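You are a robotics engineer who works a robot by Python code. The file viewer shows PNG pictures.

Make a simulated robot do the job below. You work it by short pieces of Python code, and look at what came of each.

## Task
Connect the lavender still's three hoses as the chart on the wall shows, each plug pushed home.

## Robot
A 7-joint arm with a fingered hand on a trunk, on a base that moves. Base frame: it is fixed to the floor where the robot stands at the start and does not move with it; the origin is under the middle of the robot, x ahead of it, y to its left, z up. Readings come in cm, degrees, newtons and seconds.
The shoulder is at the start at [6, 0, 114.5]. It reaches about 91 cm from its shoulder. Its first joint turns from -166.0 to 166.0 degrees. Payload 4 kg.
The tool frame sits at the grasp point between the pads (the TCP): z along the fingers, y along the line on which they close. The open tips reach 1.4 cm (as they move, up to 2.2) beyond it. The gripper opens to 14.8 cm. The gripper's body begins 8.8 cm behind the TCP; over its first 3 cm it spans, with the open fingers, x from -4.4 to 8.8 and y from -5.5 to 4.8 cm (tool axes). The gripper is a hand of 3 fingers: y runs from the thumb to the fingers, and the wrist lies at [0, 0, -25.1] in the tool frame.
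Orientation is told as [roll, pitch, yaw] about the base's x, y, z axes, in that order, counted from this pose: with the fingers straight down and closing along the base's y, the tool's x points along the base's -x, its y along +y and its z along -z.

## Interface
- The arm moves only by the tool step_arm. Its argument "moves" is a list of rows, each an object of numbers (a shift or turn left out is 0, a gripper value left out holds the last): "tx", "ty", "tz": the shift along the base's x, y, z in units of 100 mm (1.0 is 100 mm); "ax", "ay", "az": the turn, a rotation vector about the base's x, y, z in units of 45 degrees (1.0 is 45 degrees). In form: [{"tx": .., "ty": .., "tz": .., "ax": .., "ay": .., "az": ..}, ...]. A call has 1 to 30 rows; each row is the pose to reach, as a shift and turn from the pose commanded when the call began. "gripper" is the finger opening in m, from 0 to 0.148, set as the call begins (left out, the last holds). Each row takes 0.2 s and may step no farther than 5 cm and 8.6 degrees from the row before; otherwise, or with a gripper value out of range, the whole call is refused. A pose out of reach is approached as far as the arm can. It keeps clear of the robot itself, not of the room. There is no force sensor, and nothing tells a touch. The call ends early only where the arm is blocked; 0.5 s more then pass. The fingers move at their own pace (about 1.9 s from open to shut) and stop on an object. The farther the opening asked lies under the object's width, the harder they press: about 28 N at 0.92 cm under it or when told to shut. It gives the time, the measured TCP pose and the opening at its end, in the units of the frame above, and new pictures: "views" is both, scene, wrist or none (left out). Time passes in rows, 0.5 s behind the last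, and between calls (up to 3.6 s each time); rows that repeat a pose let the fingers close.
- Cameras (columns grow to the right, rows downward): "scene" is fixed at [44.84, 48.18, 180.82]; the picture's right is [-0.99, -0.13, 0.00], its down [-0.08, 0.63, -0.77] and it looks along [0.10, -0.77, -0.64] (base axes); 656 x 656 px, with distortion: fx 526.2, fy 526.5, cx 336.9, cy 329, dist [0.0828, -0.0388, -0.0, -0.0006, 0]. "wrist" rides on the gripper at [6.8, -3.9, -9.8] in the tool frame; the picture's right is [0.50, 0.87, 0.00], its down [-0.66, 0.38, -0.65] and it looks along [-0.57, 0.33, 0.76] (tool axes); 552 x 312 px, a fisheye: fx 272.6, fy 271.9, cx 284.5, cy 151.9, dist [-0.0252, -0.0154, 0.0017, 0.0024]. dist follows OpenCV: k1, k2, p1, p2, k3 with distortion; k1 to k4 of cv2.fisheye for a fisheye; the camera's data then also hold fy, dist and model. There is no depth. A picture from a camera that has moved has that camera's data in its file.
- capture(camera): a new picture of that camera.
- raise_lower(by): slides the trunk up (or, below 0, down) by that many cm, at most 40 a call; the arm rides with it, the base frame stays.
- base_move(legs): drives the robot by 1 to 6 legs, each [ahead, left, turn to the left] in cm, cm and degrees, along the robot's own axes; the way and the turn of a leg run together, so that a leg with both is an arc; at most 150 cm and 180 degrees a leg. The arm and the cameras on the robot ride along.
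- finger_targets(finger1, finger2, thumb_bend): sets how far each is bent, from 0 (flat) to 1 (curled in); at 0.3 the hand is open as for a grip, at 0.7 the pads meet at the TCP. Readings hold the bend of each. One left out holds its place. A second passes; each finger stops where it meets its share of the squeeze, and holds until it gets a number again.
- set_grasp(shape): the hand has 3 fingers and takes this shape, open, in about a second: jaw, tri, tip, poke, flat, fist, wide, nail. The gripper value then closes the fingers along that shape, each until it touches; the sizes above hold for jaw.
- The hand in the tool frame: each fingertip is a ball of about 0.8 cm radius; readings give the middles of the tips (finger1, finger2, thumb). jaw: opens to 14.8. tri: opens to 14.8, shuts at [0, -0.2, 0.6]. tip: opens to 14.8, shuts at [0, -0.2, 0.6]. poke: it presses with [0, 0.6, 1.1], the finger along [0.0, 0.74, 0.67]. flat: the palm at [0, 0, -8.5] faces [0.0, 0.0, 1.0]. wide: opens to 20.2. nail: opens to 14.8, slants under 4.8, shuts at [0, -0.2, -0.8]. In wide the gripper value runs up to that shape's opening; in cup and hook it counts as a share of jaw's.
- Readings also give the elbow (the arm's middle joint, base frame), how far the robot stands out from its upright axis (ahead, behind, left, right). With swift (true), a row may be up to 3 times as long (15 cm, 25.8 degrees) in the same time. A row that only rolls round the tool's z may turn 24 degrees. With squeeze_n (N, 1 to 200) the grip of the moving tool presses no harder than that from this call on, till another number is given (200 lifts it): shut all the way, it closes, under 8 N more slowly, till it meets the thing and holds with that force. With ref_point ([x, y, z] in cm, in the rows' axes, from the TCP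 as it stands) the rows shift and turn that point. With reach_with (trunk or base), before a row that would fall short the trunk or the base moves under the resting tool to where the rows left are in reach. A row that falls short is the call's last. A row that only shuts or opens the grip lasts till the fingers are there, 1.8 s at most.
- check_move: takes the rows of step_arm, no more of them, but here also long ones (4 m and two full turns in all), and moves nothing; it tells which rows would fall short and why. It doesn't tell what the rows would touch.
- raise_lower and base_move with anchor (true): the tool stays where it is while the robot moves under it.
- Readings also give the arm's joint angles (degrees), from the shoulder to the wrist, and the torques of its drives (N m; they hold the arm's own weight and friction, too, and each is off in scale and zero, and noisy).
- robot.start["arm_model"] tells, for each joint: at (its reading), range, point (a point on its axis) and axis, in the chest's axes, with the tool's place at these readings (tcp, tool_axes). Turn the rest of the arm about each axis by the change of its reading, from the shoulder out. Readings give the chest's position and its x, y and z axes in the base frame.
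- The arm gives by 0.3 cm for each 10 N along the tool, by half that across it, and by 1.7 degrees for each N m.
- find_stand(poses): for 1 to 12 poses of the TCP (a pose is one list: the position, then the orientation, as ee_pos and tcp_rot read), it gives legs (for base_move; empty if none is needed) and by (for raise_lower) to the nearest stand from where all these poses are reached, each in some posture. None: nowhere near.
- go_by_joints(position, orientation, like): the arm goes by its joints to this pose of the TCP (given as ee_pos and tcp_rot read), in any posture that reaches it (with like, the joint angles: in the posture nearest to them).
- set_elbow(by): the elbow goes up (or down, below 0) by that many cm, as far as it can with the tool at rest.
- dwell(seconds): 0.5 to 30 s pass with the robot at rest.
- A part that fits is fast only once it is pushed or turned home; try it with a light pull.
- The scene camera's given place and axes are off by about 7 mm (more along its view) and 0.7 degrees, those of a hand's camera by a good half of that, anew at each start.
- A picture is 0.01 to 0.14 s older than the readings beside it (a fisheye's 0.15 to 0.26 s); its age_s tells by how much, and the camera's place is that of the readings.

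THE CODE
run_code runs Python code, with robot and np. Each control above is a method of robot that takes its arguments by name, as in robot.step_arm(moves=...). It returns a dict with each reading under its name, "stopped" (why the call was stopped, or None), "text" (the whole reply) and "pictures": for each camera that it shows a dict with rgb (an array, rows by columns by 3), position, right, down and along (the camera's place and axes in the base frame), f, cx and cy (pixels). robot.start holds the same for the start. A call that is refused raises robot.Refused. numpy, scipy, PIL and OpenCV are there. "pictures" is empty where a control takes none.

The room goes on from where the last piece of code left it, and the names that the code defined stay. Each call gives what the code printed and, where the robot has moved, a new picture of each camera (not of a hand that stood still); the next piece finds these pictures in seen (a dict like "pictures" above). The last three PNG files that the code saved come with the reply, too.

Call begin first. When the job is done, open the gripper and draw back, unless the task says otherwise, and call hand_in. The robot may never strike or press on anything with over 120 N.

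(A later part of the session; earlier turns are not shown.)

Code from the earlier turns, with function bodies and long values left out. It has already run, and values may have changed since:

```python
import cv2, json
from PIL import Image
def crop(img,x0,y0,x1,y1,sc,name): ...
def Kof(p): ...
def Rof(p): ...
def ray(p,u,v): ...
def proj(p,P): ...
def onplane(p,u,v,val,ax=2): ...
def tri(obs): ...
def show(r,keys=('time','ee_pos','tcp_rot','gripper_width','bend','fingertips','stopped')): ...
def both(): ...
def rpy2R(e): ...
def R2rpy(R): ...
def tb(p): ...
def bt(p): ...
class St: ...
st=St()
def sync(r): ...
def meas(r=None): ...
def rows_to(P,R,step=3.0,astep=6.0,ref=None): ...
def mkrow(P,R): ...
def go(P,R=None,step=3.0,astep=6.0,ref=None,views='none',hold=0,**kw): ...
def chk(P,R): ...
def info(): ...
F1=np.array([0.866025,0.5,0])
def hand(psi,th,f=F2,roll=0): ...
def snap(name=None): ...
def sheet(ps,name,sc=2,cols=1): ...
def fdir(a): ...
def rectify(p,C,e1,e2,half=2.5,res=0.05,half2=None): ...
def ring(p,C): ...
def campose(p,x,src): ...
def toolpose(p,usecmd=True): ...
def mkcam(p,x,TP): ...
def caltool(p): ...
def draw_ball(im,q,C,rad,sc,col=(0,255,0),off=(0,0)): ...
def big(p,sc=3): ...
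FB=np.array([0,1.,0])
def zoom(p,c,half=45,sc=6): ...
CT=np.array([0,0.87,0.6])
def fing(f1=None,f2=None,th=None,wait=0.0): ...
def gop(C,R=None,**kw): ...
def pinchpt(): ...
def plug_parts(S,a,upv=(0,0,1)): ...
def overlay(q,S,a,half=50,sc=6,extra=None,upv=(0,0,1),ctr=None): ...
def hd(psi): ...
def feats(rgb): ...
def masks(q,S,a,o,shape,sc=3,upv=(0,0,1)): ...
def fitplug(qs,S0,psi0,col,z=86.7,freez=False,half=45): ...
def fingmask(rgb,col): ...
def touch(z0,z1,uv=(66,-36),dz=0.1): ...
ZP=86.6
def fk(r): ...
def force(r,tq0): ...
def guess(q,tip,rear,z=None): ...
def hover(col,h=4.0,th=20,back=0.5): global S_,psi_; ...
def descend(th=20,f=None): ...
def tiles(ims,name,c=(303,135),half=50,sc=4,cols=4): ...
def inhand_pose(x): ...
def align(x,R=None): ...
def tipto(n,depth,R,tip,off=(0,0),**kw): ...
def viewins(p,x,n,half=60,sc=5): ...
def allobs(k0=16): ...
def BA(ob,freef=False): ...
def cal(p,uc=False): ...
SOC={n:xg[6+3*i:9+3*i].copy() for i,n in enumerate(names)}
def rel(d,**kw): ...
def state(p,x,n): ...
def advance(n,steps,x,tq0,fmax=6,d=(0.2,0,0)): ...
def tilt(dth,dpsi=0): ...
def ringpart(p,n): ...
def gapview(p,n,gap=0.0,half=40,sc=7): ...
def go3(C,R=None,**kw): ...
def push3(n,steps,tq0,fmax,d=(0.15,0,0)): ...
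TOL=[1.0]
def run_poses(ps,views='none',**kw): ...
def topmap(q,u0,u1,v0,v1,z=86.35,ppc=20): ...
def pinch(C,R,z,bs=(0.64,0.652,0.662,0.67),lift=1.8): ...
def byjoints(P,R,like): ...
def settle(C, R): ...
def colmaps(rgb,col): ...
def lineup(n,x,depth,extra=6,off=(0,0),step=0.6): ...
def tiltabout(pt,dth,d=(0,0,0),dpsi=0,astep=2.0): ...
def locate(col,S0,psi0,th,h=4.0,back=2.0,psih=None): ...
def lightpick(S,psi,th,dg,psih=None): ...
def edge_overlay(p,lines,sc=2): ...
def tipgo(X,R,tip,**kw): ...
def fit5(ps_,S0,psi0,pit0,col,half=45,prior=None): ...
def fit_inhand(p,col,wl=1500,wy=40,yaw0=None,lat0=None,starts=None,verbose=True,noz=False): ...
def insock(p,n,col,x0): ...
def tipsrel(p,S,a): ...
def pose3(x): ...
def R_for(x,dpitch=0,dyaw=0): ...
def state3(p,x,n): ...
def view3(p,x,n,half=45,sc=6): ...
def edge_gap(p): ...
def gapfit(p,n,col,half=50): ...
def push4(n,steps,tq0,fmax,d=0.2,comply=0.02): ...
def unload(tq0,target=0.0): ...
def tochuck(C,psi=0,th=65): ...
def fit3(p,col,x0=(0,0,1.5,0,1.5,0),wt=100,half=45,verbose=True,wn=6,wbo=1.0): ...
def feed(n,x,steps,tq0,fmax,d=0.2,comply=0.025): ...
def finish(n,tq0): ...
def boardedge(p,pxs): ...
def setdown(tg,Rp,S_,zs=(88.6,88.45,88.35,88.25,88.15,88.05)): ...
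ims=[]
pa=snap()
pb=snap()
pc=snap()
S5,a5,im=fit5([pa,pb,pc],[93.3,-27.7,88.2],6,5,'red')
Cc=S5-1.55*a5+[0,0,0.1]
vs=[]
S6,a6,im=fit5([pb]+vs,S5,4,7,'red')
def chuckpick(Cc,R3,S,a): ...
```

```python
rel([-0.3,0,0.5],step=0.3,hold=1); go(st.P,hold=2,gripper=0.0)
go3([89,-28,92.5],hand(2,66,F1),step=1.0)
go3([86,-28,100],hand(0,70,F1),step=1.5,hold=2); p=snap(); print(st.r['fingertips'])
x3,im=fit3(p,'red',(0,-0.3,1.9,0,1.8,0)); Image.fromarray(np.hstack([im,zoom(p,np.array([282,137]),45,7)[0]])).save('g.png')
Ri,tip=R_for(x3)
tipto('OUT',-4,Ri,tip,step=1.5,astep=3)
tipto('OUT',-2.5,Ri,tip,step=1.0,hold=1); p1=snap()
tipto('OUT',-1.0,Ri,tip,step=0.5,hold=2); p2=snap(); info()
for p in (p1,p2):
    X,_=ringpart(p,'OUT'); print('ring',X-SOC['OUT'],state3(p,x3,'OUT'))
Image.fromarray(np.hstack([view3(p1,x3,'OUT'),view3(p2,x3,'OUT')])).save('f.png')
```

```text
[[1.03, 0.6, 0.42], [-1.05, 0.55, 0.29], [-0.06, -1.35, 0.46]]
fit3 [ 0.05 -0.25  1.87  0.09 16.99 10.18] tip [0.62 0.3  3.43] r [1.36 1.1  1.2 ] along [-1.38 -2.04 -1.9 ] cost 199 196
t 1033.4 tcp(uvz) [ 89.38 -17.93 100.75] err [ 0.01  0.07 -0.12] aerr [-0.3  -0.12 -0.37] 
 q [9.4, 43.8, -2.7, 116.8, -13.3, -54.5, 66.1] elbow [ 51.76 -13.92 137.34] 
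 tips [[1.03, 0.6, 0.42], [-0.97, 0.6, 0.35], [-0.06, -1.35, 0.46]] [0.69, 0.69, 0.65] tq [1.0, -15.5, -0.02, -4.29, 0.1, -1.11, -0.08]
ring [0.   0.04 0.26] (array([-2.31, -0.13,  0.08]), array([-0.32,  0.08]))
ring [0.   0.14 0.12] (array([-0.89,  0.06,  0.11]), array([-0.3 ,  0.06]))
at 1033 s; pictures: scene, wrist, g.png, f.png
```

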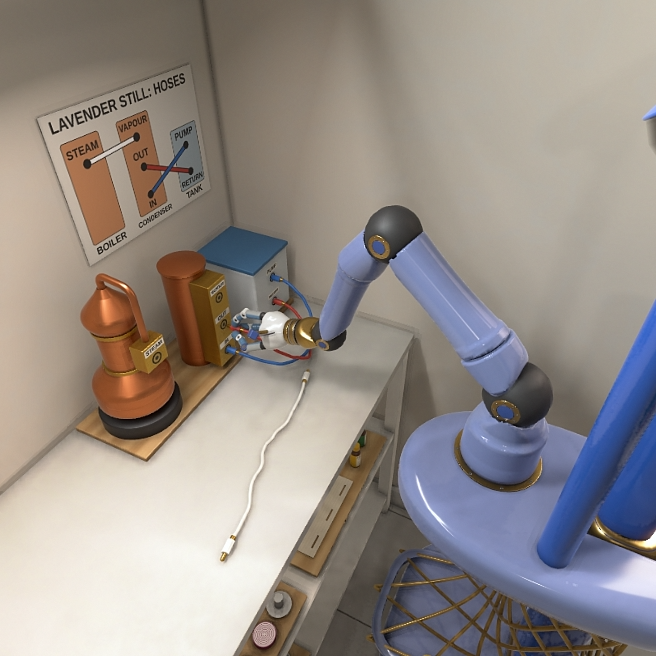

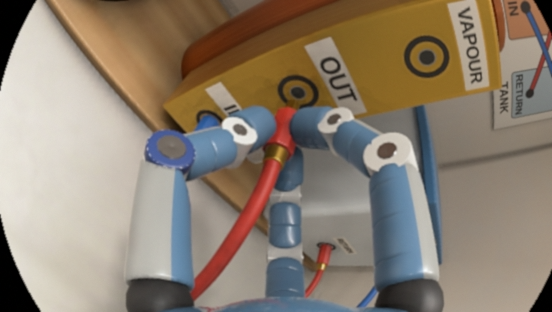

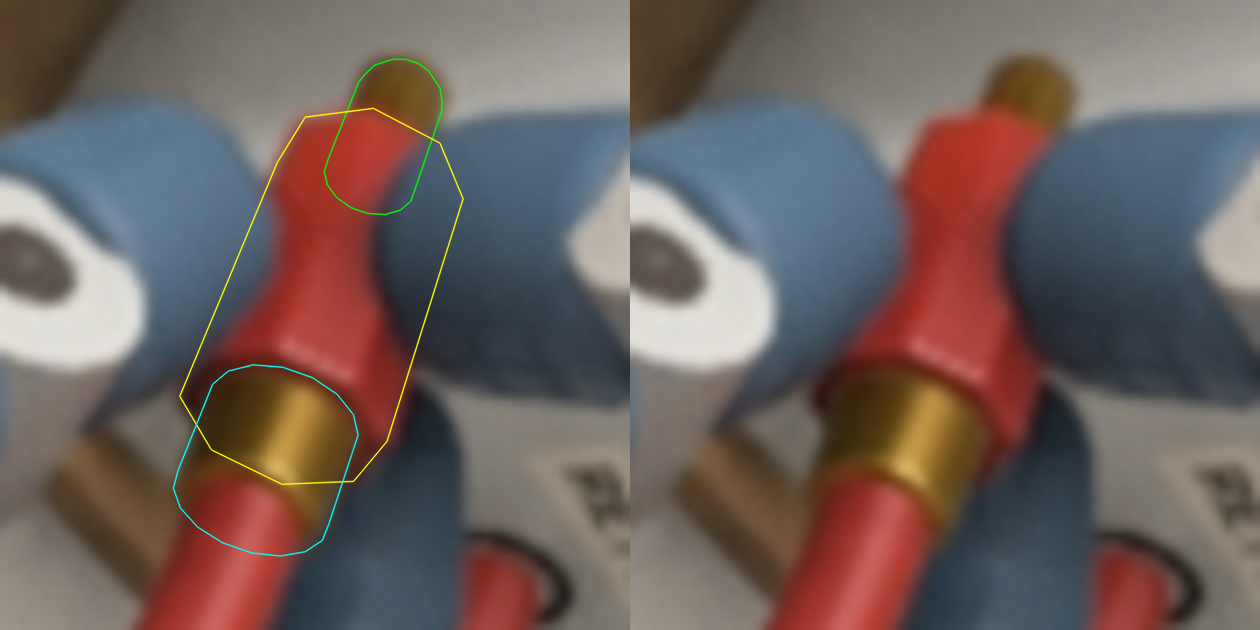

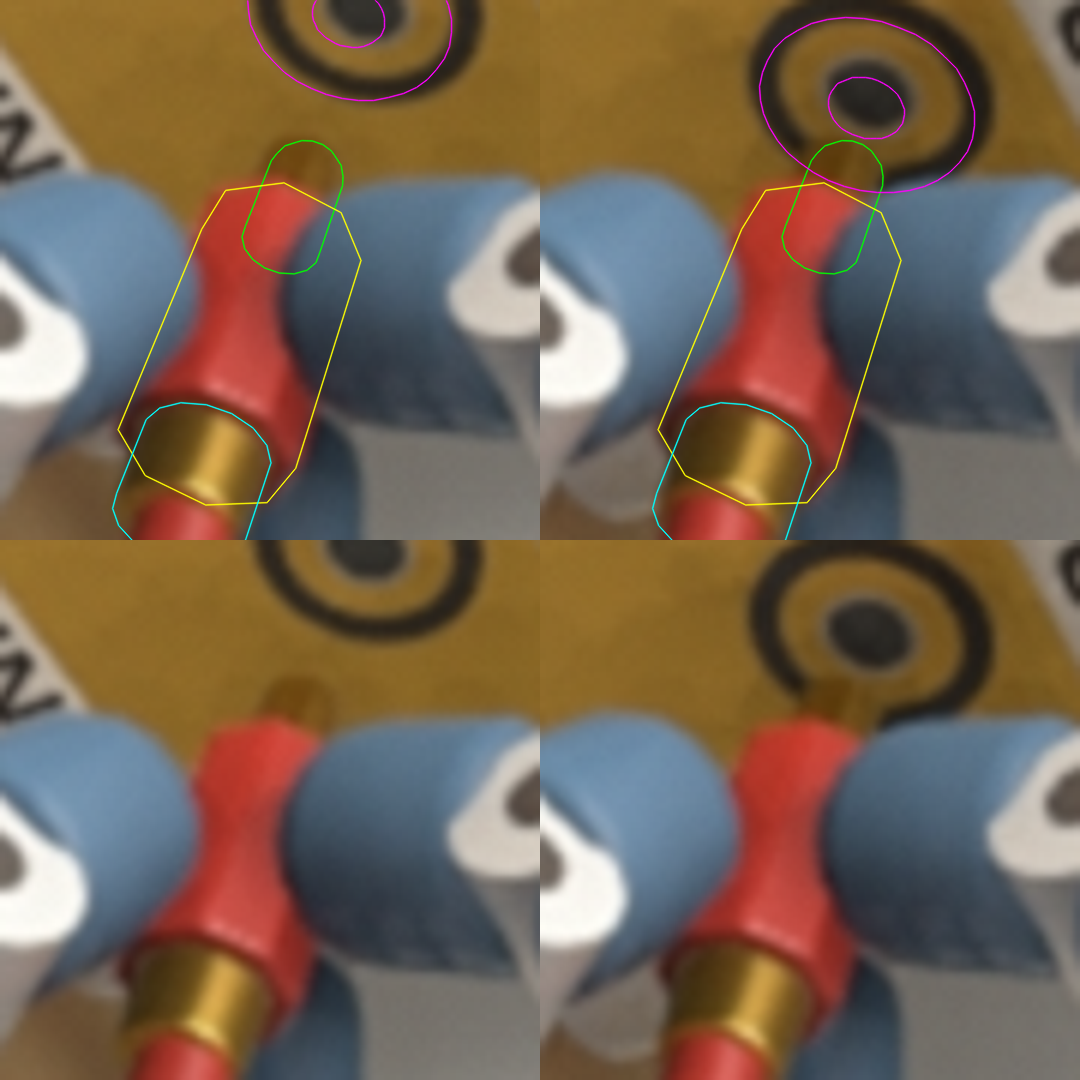

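```python
def edge_gap(p):
    g=p['rgb'].astype(float); col=g[85:125,283:287].mean(1); L=col.mean(1)
    i=L[:23].argmin(); w=np.clip(np.median(L[:8])*0.7-L,0,None)*(abs(np.arange(40)-i)<4); yr=(w*np.arange(40)).sum()/max(w.sum(),1e-6)
    body=col[27:30].mean(0); d=np.linalg.norm(col-body,axis=1); j=28
    ref=0.5*np.median(d[16:20])
    while j>10 and d[j]<ref: j-=1
    yb=j+(d[j]-ref)/max(d[j]-d[j+1],1e-6)
    return round(float(yr),2),round(float(yb),2),round(float(yb-yr),2)
tipto('OUT',-0.7,Ri,tip,off=(0.03,0.1),step=0.3,hold=1); tq=[st.r['joint torques']]
rel([0.2,0,0],hold=1); tq.append(st.r['joint torques']); tq0=np.mean(tq,0)
TOL[0]=2.0
ims=feed('OUT',x3,11,tq0,14); print(edge_gap(ims[-1]))
tiles(ims,'t.png',c=(290,120),half=40,sc=4,cols=6)
```

```text
0 tip [-0.16 -0.02  0.19] F [ 2.3 -0.2 -1.1] err [ 0.06 -0.07 -0.07] [ 0.   -0.05  0.41] 1.85
1 tip [ 0.03 -0.12  0.09] F [-0.4 -0.1  0.4] err [ 0.12 -0.14 -0.19] [ 0.   -0.05  0.41] 1.85
2 tip [0.27 0.14 0.21] F [ 0.3 -0.   0. ] err [ 0.08  0.11 -0.08] [ 0.   -0.05  0.41] 1.84
3 tip [ 0.35 -0.03  0.17] F [-0.8 -0.4  0.6] err [-0.05 -0.09 -0.06] [-0.07 -0.1   0.42] 1.87
4 tip [ 0.55 -0.06  0.08] F [ 0.4 -0.7 -0.7] err [-0.04  0.05 -0.14] [-0.06 -0.11  0.43] 1.86
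5 tip [ 0.56 -0.05  0.22] F [-4.5 -0.3  0.6] err [-0.17 -0.1  -0.09] [-0.06 -0.11  0.43] 1.87
6 tip [0.8  0.01 0.16] F [-2.5 -1.2  0.3] err [-0.22 -0.02 -0.1 ] [-0.06 -0.11  0.43] 1.89
7 tip [ 0.93 -0.    0.09] F [-6.1 -0.7  1.4] err [-0.18  0.06 -0.19] [-0.06 -0.11  0.43] 1.89
8 tip [ 0.99 -0.11  0.29] F [-8.2 -0.5  1.3] err [-0.38 -0.1   0.12] [-0.02 -0.16  0.35] 1.92
9 tip [ 1.09 -0.06  0.2 ] F [-11.2  -0.7   0.4] err [-0.43 -0.03 -0.06] [-0.02 -0.16  0.35] 1.92
10 tip [ 1.18 -0.09  0.16] F [-13.7  -1.   -1.4] err [-0.65 -0.13 -0.13] [-0.03 -0.19  0.35] 1.97
(13.07, 22.75, 9.68)
at 1042 s; pictures: scene, wrist, t.png
```

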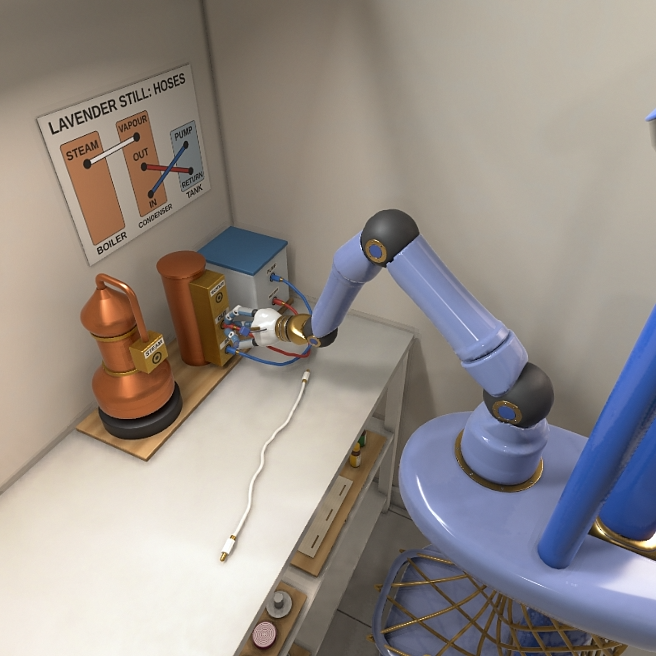

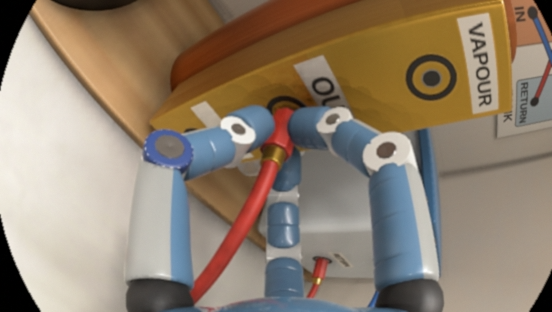

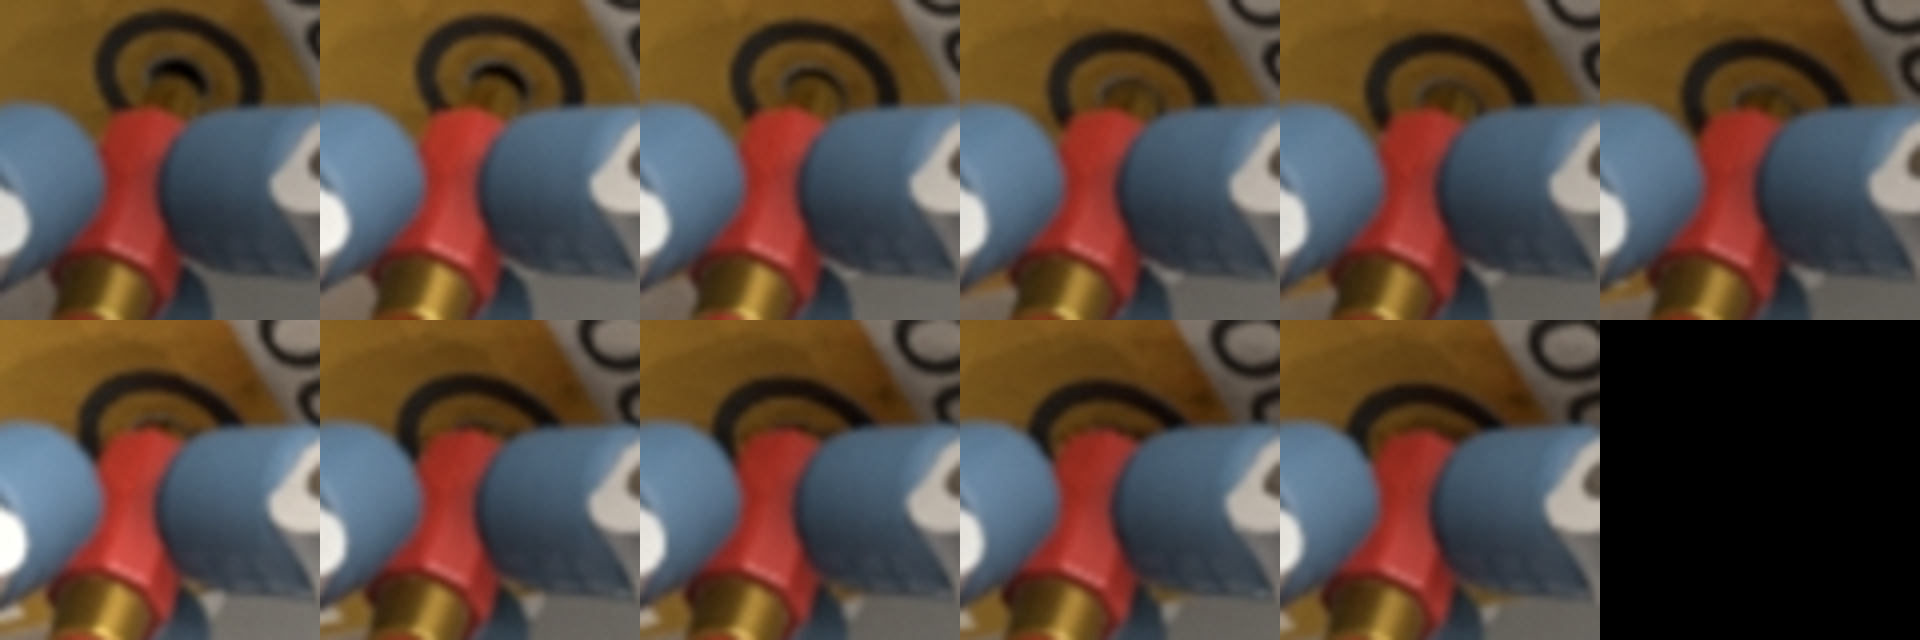

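```python
ims=push4('OUT',8,tq0,27)
tiles(ims,'t.png',c=(290,120),half=40,sc=4,cols=4)
```

```text
0 tips-soc [-1.93  0.    0.3 ] F [-15.9  -0.5  -0.4] err [-0.79 -0.13 -0.12] 1.98 [13.59, 22.71, 9.12]
1 tips-soc [-1.65  0.08  0.24] F [-14.1  -0.6  -0.3] err [-0.62 -0.08 -0.22] 1.99 [18.24, 22.36, 4.11]
2 tips-soc [-1.56  0.13  0.4 ] F [-17.9  -0.    0.5] err [-0.78  0.01 -0.04] 2.0 [19.49, 23.27, 3.78]
3 tips-soc [-1.52  0.1   0.37] F [-17.7   0.3  -0.6] err [-0.96 -0.02 -0.03] 2.01 [19.54, 23.18, 3.64]
4 tips-soc [-1.5   0.1   0.37] F [-22.7  -0.1   1.2] err [-1.14 -0.03 -0.03] 2.03 [19.63, 23.42, 3.79]
5 tips-soc [-1.4   0.06  0.38] F [-27.8   0.    0. ] err [-1.19 -0.09 -0.03] 2.04 [19.83, 23.8, 3.97]
at 1046 s; pictures: scene, wrist, t.png
```

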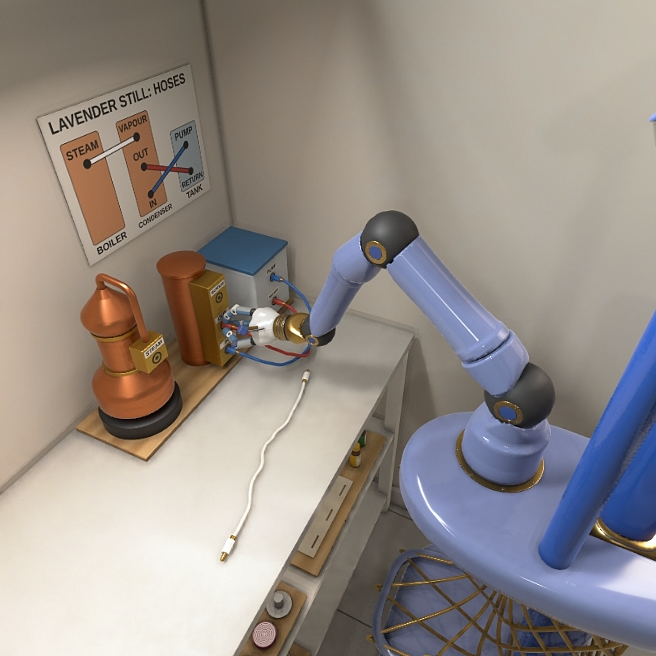

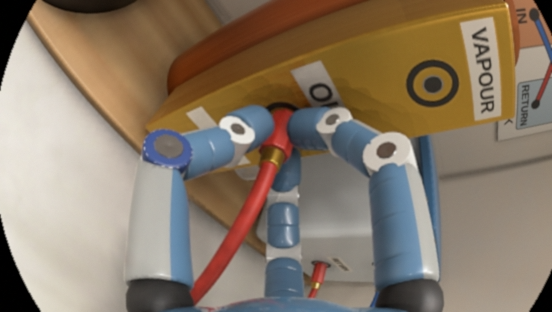

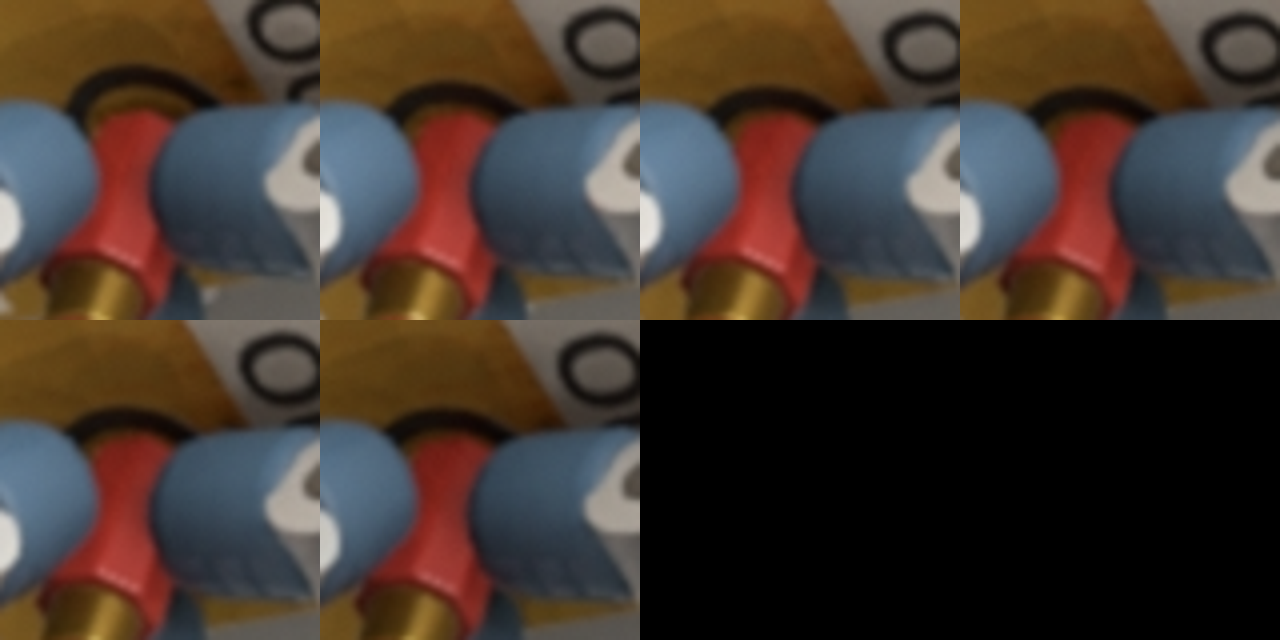

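```python
finish('OUT',tq0)
rel([-2.5,0,0.6],step=1); rel([-3,0,5],step=1.5)
go3([74,-16,108],hand(0,40,F1),step=2.5,hold=2); info()
r=robot.capture(camera='scene'); crop(r['pictures']['scene']['rgb'],100,220,400,580,3,'s.png')
```

```text
unloaded [-0.3 -0.6 -0.3]
(18.39, 22.0, 3.61)
unloaded [ 6.6 -1.  -1.6]
(17.67, 21.57, 3.9)
unloaded [-13.5   0.3  -0.4]
unloaded [-3.8  0.1 -0.9]
(18.53, 22.45, 3.92)
(16.33, 20.2, 3.87)
t 1059.8 tcp(uvz) [ 73.68 -15.99 108.47] err [0.07 0.01 0.01] aerr [-0.18 -0.23 -0.14] 
 q [64.8, 10.4, 57.3, 131.2, -31.7, 3.8, 80.1] elbow [ 32.37 -15.6  148.3 ] 
 tips [[2.43, 1.4, 0.55], [-2.36, 1.45, 0.58], [-0.01, -2.83, 0.57]] [0.59, 0.59, 0.59] tq [1.39, -5.44, 1.6, -6.26, -0.03, -0.61, -0.12]
at 1060 s; pictures: scene, wrist, t.png, s.png
```

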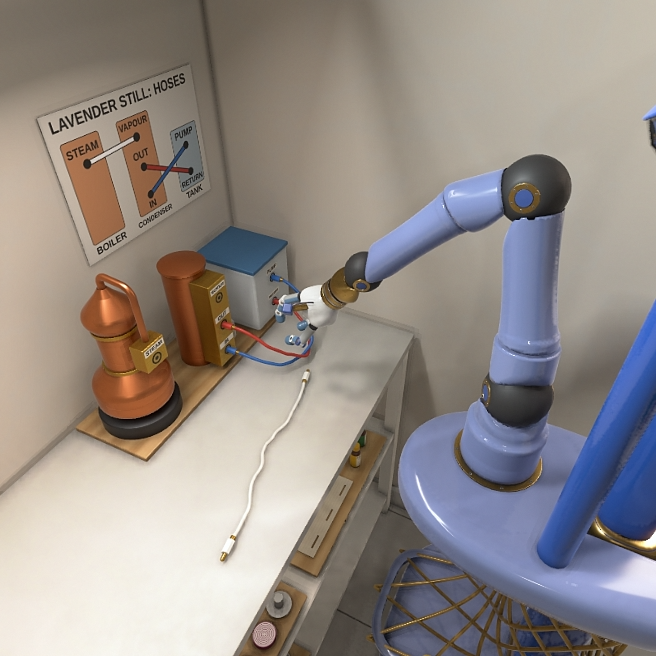

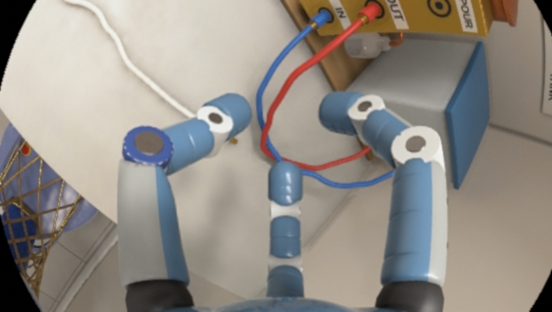

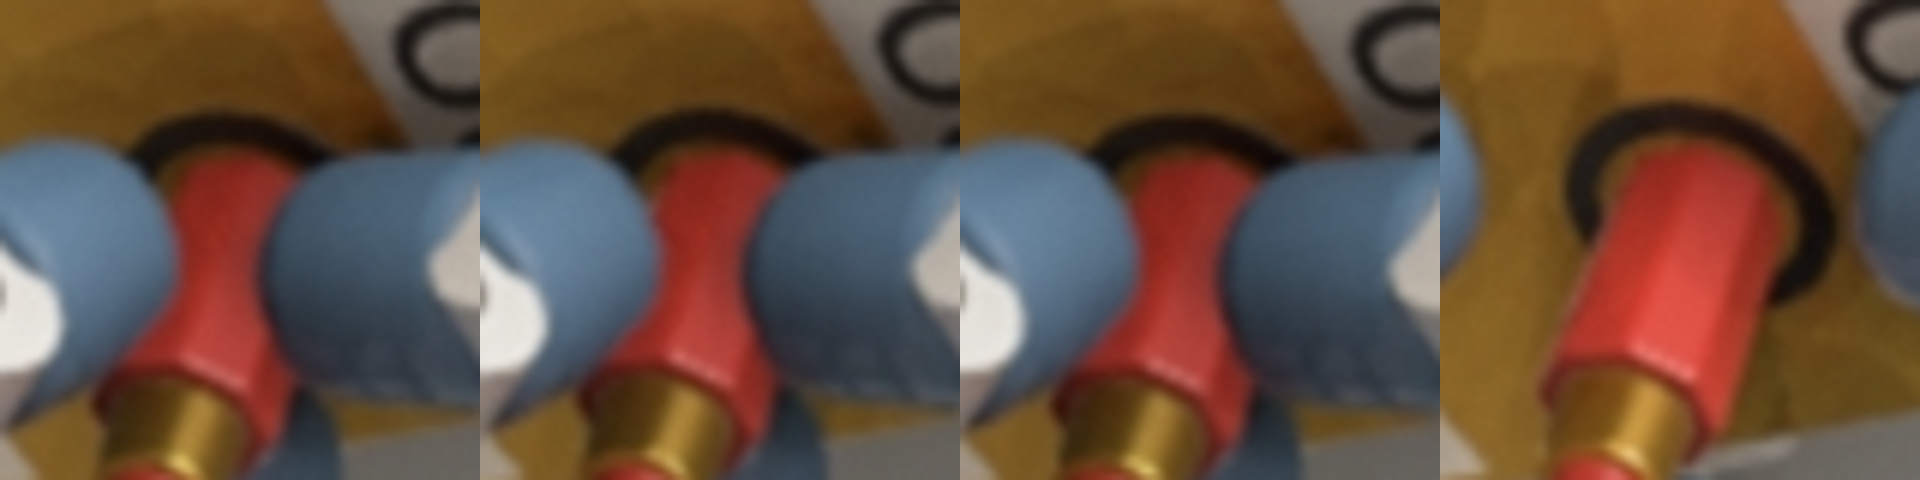

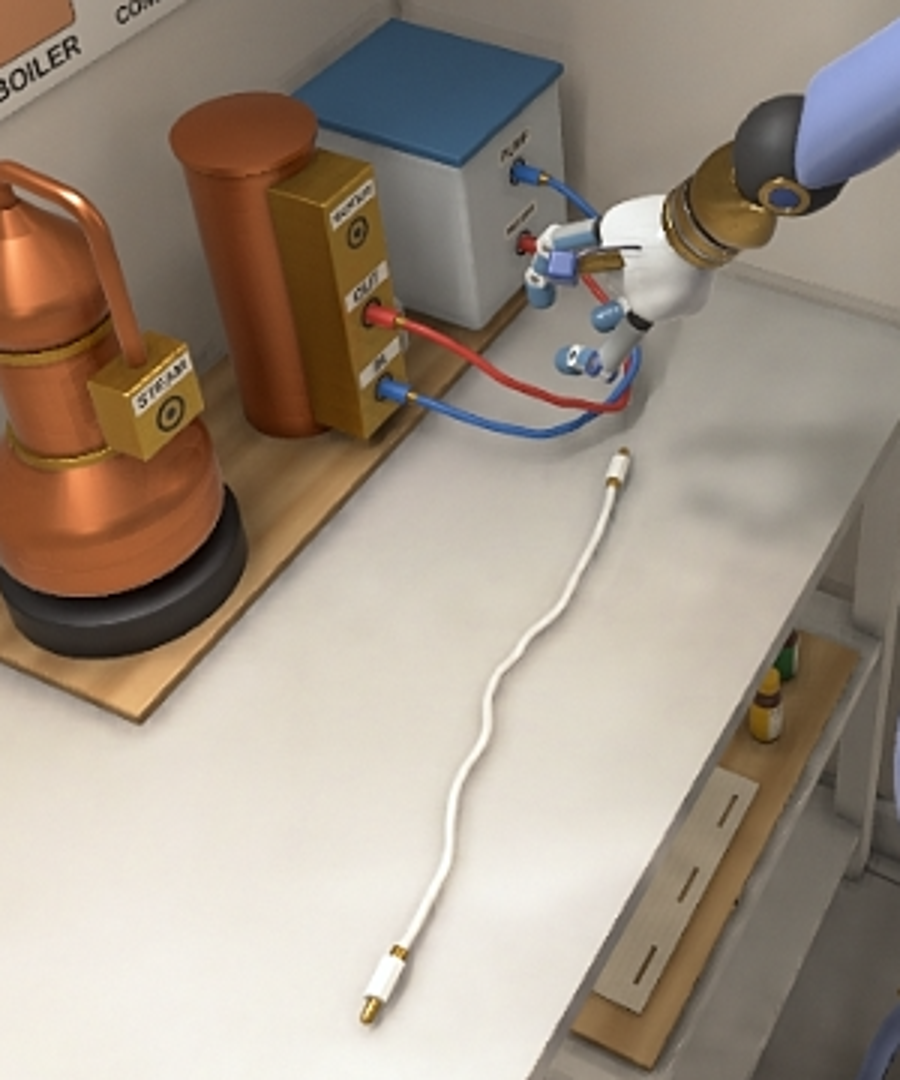

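```python
ps_=r['pictures']['scene']
S0,psi0=guess(ps_,(100+623/3,220+452/3),(100+614/3,220+482/3)); print(S0,psi0)
go3([70,-12,106],hand(0,30,F1),step=2.5)
go(st.P,hold=6,gripper=0.09)
fing(0.5,0.5,1.0); fing(0.6,0.6)
gop([70,-14,100],hand(-50,22,FB),step=2.5,hold=1); info()
gop([71,-18,93],hand(-75,22,FB),step=2.0,hold=2)
p=snap(); Image.fromarray(big(p,2)).save('w.png'); info()
```

```text
[ 75.82 -24.78  86.6 ] -74.3975860417772
fing [0.5, 0.5, 0.9] [[3.92, 2.24, 0.56], [-3.93, 2.17, 0.67], [-0.01, 1.89, -2.26]] None
fing [0.6, 0.6, 1.0] [[2.29, 1.27, 0.61], [-2.23, 1.38, 0.62], [-0.08, 2.81, -3.92]] None
t 1066.9 tcp(uvz) [ 69.28 -13.2  100.21] err [-0.06  0.01 -0.02] aerr [-0.01 -0.14 -0.15] 
 q [30.0, 23.6, 41.4, 122.7, -57.1, 41.5, 102.8] elbow [ 41.07 -15.56 145.53] 
 tips [[2.29, 1.27, 0.61], [-2.23, 1.38, 0.62], [-0.05, 2.89, -3.92]] [0.6, 0.6, 1.0] tq [1.13, -10.35, 2.09, -4.93, -0.35, -0.07, -0.08]
t 1068.3 tcp(uvz) [ 70.73 -16.86  93.16] err [-0.01  0.14 -0.07] aerr [-0.23  0.46  0.15] 
 q [22.8, 37.9, 31.2, 113.5, -61.4, 47.2, 126.3] elbow [ 48.24 -16.81 140.35] 
 tips [[2.29, 1.27, 0.61], [-2.23, 1.38, 0.62], [-0.05, 2.89, -3.92]] [0.6, 0.6, 1.0] tq [1.16, -13.6, 2.49, -4.31, -0.36, 0.08, -0.05]
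at 1068 s; pictures: scene, wrist, w.png
```

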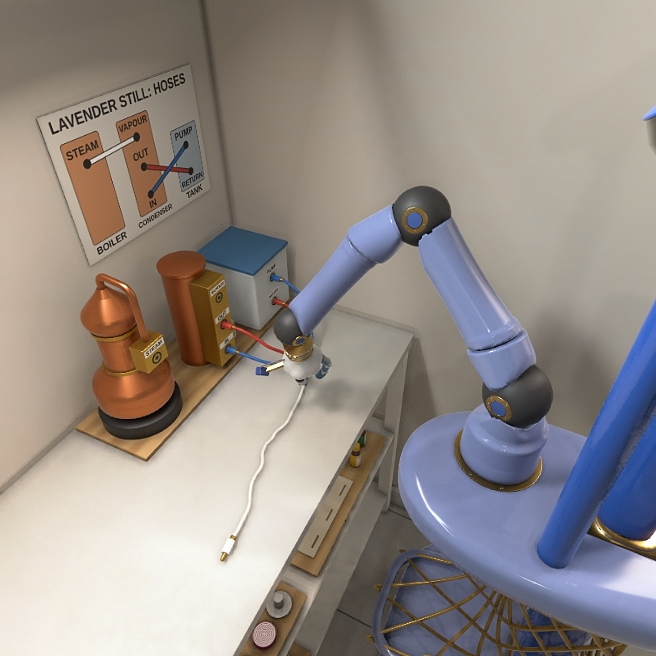

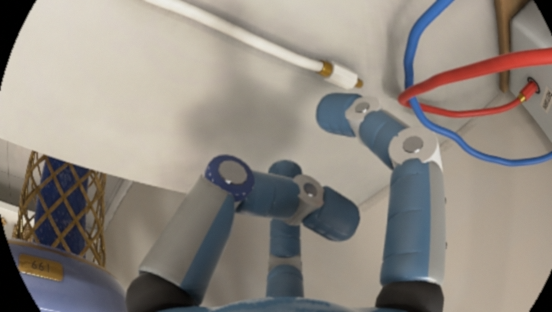

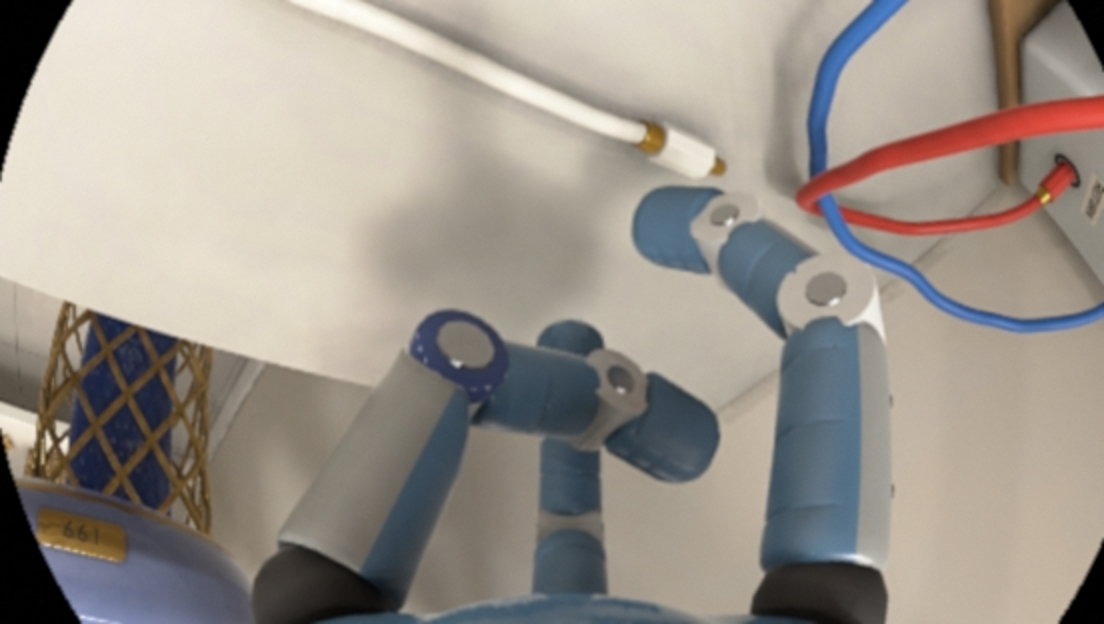

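```python
pA=p; q=cal(pA); S0,psi0=guess(q,(361,84),(327,69)); S,psi=fitplug([q],S0,psi0,'white',ZP); print(S0,psi0,S,psi)
gop([72,-15,99],hand(-60,26,FB),step=2.0,hold=2); pB=snap(); qB=cal(pB)
Image.fromarray(big(pB,2)).save('w.png')
def tri_hose(qA,qB,pxs,col):
    m=cv2.GaussianBlur(colmaps(qB['rgb'],col)[1],(0,0),2); out=[]
    for px in pxs:
        o,d=ray(qA,*px); ts=np.arange(5,35,0.1); X=o+ts[:,None]*d; uv=np.round(proj(qB,X)).astype(int)
        ok=(uv[:,0]>=0)&(uv[:,0]<552)&(uv[:,1]>=0)&(uv[:,1]<312)&(X[:,2]>86); sc=np.zeros(len(ts)); sc[ok]=m[uv[ok,1],uv[ok,0]]
        pk=[i for i in range(1,len(ts)-1) if sc[i]>0.5 and sc[i]>=sc[max(0,i-15):i+15].max()]
        pk=[i for k,i in enumerate(pk) if k==0 or i-pk[k-1]>10]
        print(col,px,[tb(X[i]).round(1) for i in pk])
tri_hose(q,qB,[(545,56),(500,63),(450,77),(420,89)],'red'); tri_hose(q,qB,[(443,4),(420,25),(409,60)],'blue')
C=S-1.6*hd(psi)
for ph in (psi,psi+12):
    R_=hand(ph,22,FB); P_=bt([C[0],C[1],87.1])-R_@CT
    print(round(ph),'cam',tb(P_+R_@np.array([8.1,-4.5,-10])),'knuckle',tb(P_+R_@np.array([4.8,2.8,-4.1])),'dip',tb(P_+R_@np.array([3,1.7,-1.6])))
```

```text
[ 74.82 -24.36  86.6 ] -75.29230024950107 [ 74.7 -24.2  86.6] -76.04944655417222
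red (545, 56) [array([ 84.6, -19.7,  97.4])]
red (500, 63) [array([ 82.4, -20.4,  95.6])]
red (450, 77) [array([ 80. , -22.1,  93.3])]
red (420, 89) [array([ 78.4, -24.3,  91.3])]
blue (443, 4) [array([ 81.8, -17.9,  92.2]), array([ 82.6, -19.3,  90.9]), array([ 84.5, -22.6,  88.2]), array([ 85.5, -24.5,  86.6])]
blue (420, 25) [array([ 80.3, -19. ,  91.4]), array([ 80.7, -20.1,  90.4]), array([ 81.4, -22. ,  88.8]), array([ 82.1, -23.8,  87.3])]
blue (409, 60) [array([ 78.8, -21.8,  90.5]), array([ 80.1, -28.1,  86. ])]
-76 cam [ 80.02 -12.    94.92] knuckle [ 78.98 -21.51  92.18] dip [ 77.21 -21.87  89.45]
-64 cam [ 77.68 -11.05  94.92] knuckle [ 78.64 -20.57  92.18] dip [ 76.99 -21.28  89.45]
at 1070 s; pictures: scene, wrist, w.png
```

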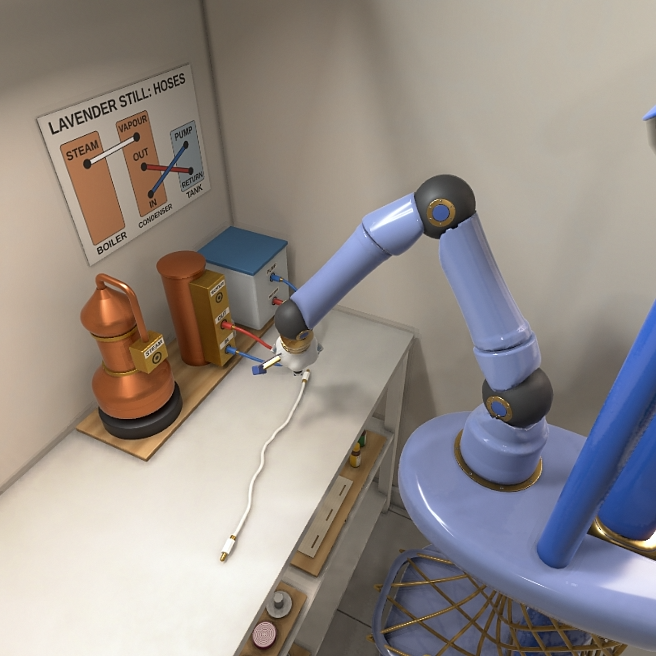

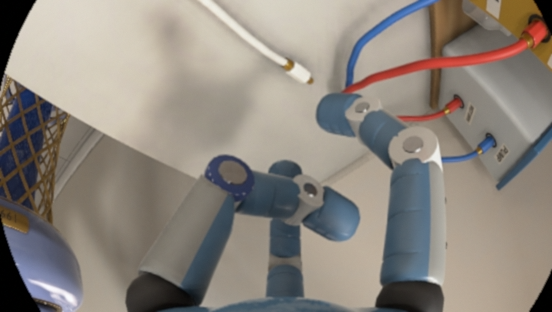

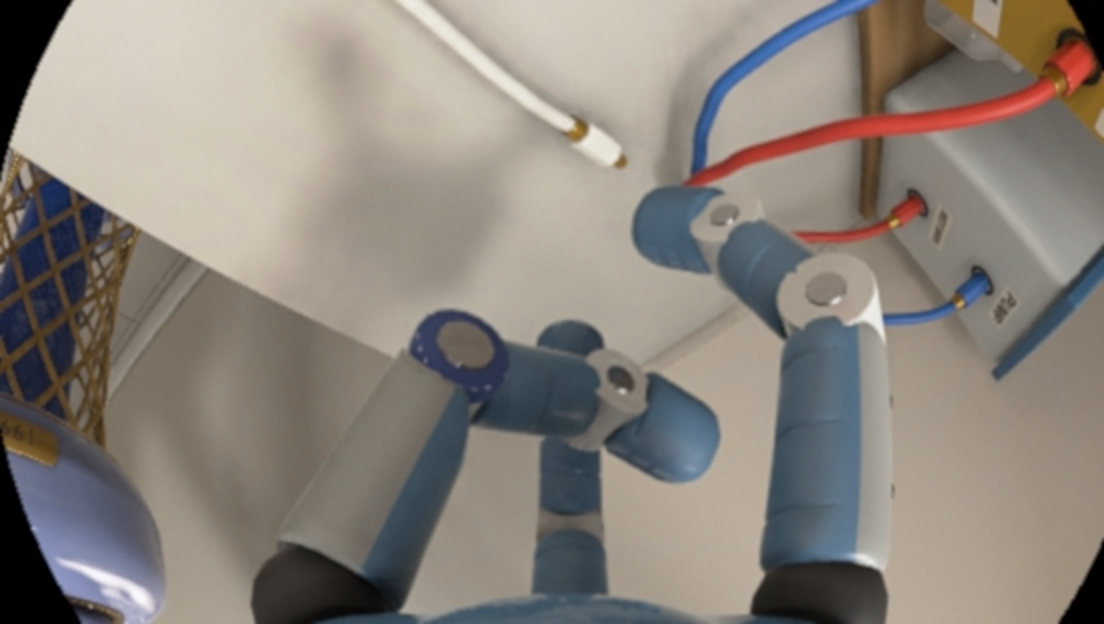

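```python
C=S-5*hd(psi); gop([C[0],C[1],91],hand(psi+4,27,FB),step=1.5)
S,psi,im=locate('white',S,psi,27,h=3.0,back=2.2,psih=psi+4); Image.fromarray(im).save('f.png')
C,z0,ims=lightpick(S,psi,27,1.7,psih=psi+3)
tiles(ims,'t.png')
```

```text
plug [ 74.55 -24.13  86.6 ] -78.01258263967233 q [20.9, 44.9, 25.6, 109.0, -72.8, 45.8, 129.9] err [-0.07 -0.01 -0.1 ]
fing [0.63, 0.63, 1.0] [[1.73, 1.02, 0.6], [-1.78, 1.06, 0.54], [-0.05, 2.89, -3.92]] None
[(87.3, -0.3), (87.23, 0.1), (87.16, 0.3), (87.09, -0.0), (87.02, 0.2), (86.95, 0.1), (86.88, 1.9), (86.81, 6.3)] 87.01972956627444
fing [0.65, 0.65, 1.0] [[1.45, 0.87, 0.58], [-1.55, 0.9, 0.68], [-0.05, 2.89, -3.92]] None
fing [0.66, 0.66, 1.0] [[1.38, 0.73, 0.62], [-1.3, 0.64, 0.63], [-0.05, 2.89, -3.92]] None
[[1.35, 0.74, 0.45], [-1.37, 0.98, 0.71], [-0.05, 2.89, -3.92]]
at 1086 s; pictures: scene, wrist, f.png, t.png
```

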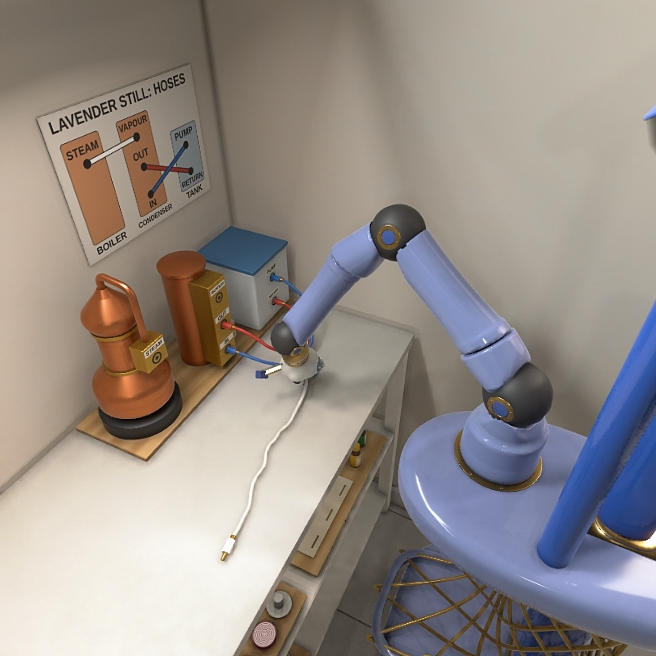

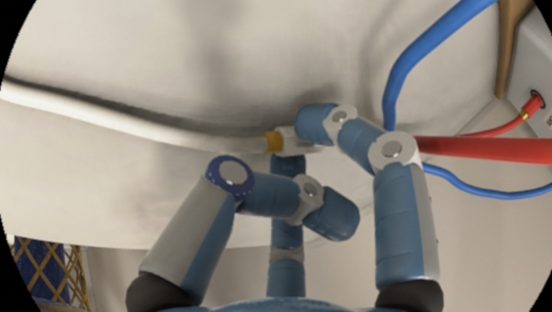

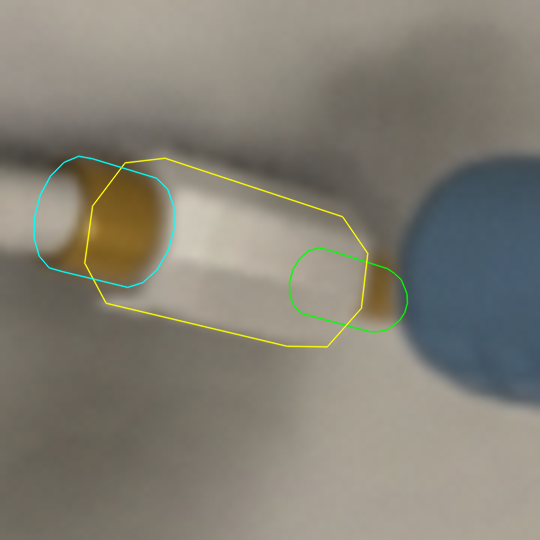

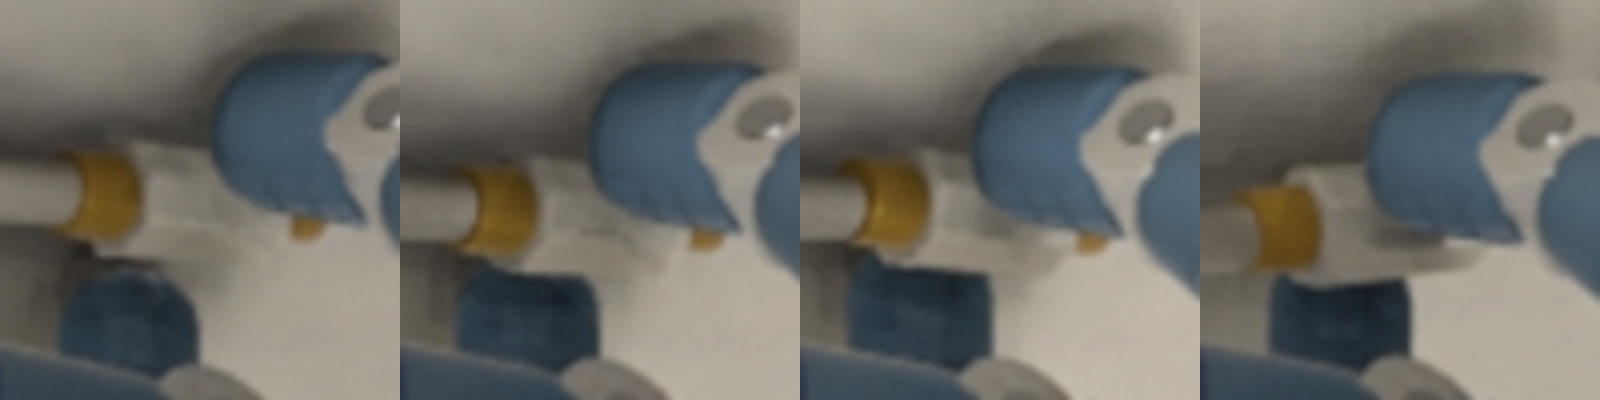

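```python
ims=[]
for C_,psi_,th_ in [([72.5,-20,89.3],-70,27),([71,-15,89.5],-45,27),([75,-11,89.7],-20,27),([82,-7.5,89.7],-10,27),([88,-6.5,89.7],-8,27)]:
    gop(C_,hand(psi_,th_,FB),step=1.0,astep=4); p=snap(); ims.append(p); tp=np.array(st.r['fingertips']); print(C_,tp[:2].ravel(),st.r['joint angles'])
    if tp[0,0]-tp[1,0]<2.5 or colmaps(p['rgb'][125:160,260:290],'white')[0].mean()<0.1: print('lost?'); break
sheet(ims,'t.png',1,3)
r=robot.capture(camera='scene'); crop(r['pictures']['scene']['rgb'],130,300,370,580,4,'s.png')
```

```text
[72.5, -20, 89.3] [ 1.35  0.74  0.45 -1.39  1.11  0.61] [18.2, 43.0, 24.6, 113.6, -74.5, 43.8, 133.6]
[71, -15, 89.5] [ 1.35  0.74  0.45 -1.39  1.11  0.61] [16.9, 38.0, 25.8, 126.0, -93.5, 35.1, 134.3]
[75, -11, 89.7] [ 1.35  0.74  0.45 -1.39  1.11  0.61] [17.7, 38.3, 25.6, 123.9, -104.4, 25.1, 119.5]
[82, -7.5, 89.7] [ 1.35  0.74  0.45 -1.39  1.11  0.61] [14.5, 44.4, 25.5, 109.7, -88.9, 22.1, 93.7]
[88, -6.5, 89.7] [ 1.35  0.74  0.45 -1.39  1.11  0.61] [16.4, 52.5, 31.1, 95.1, -77.1, 27.6, 74.4]
at 1095 s; pictures: scene, wrist, t.png, s.png
```

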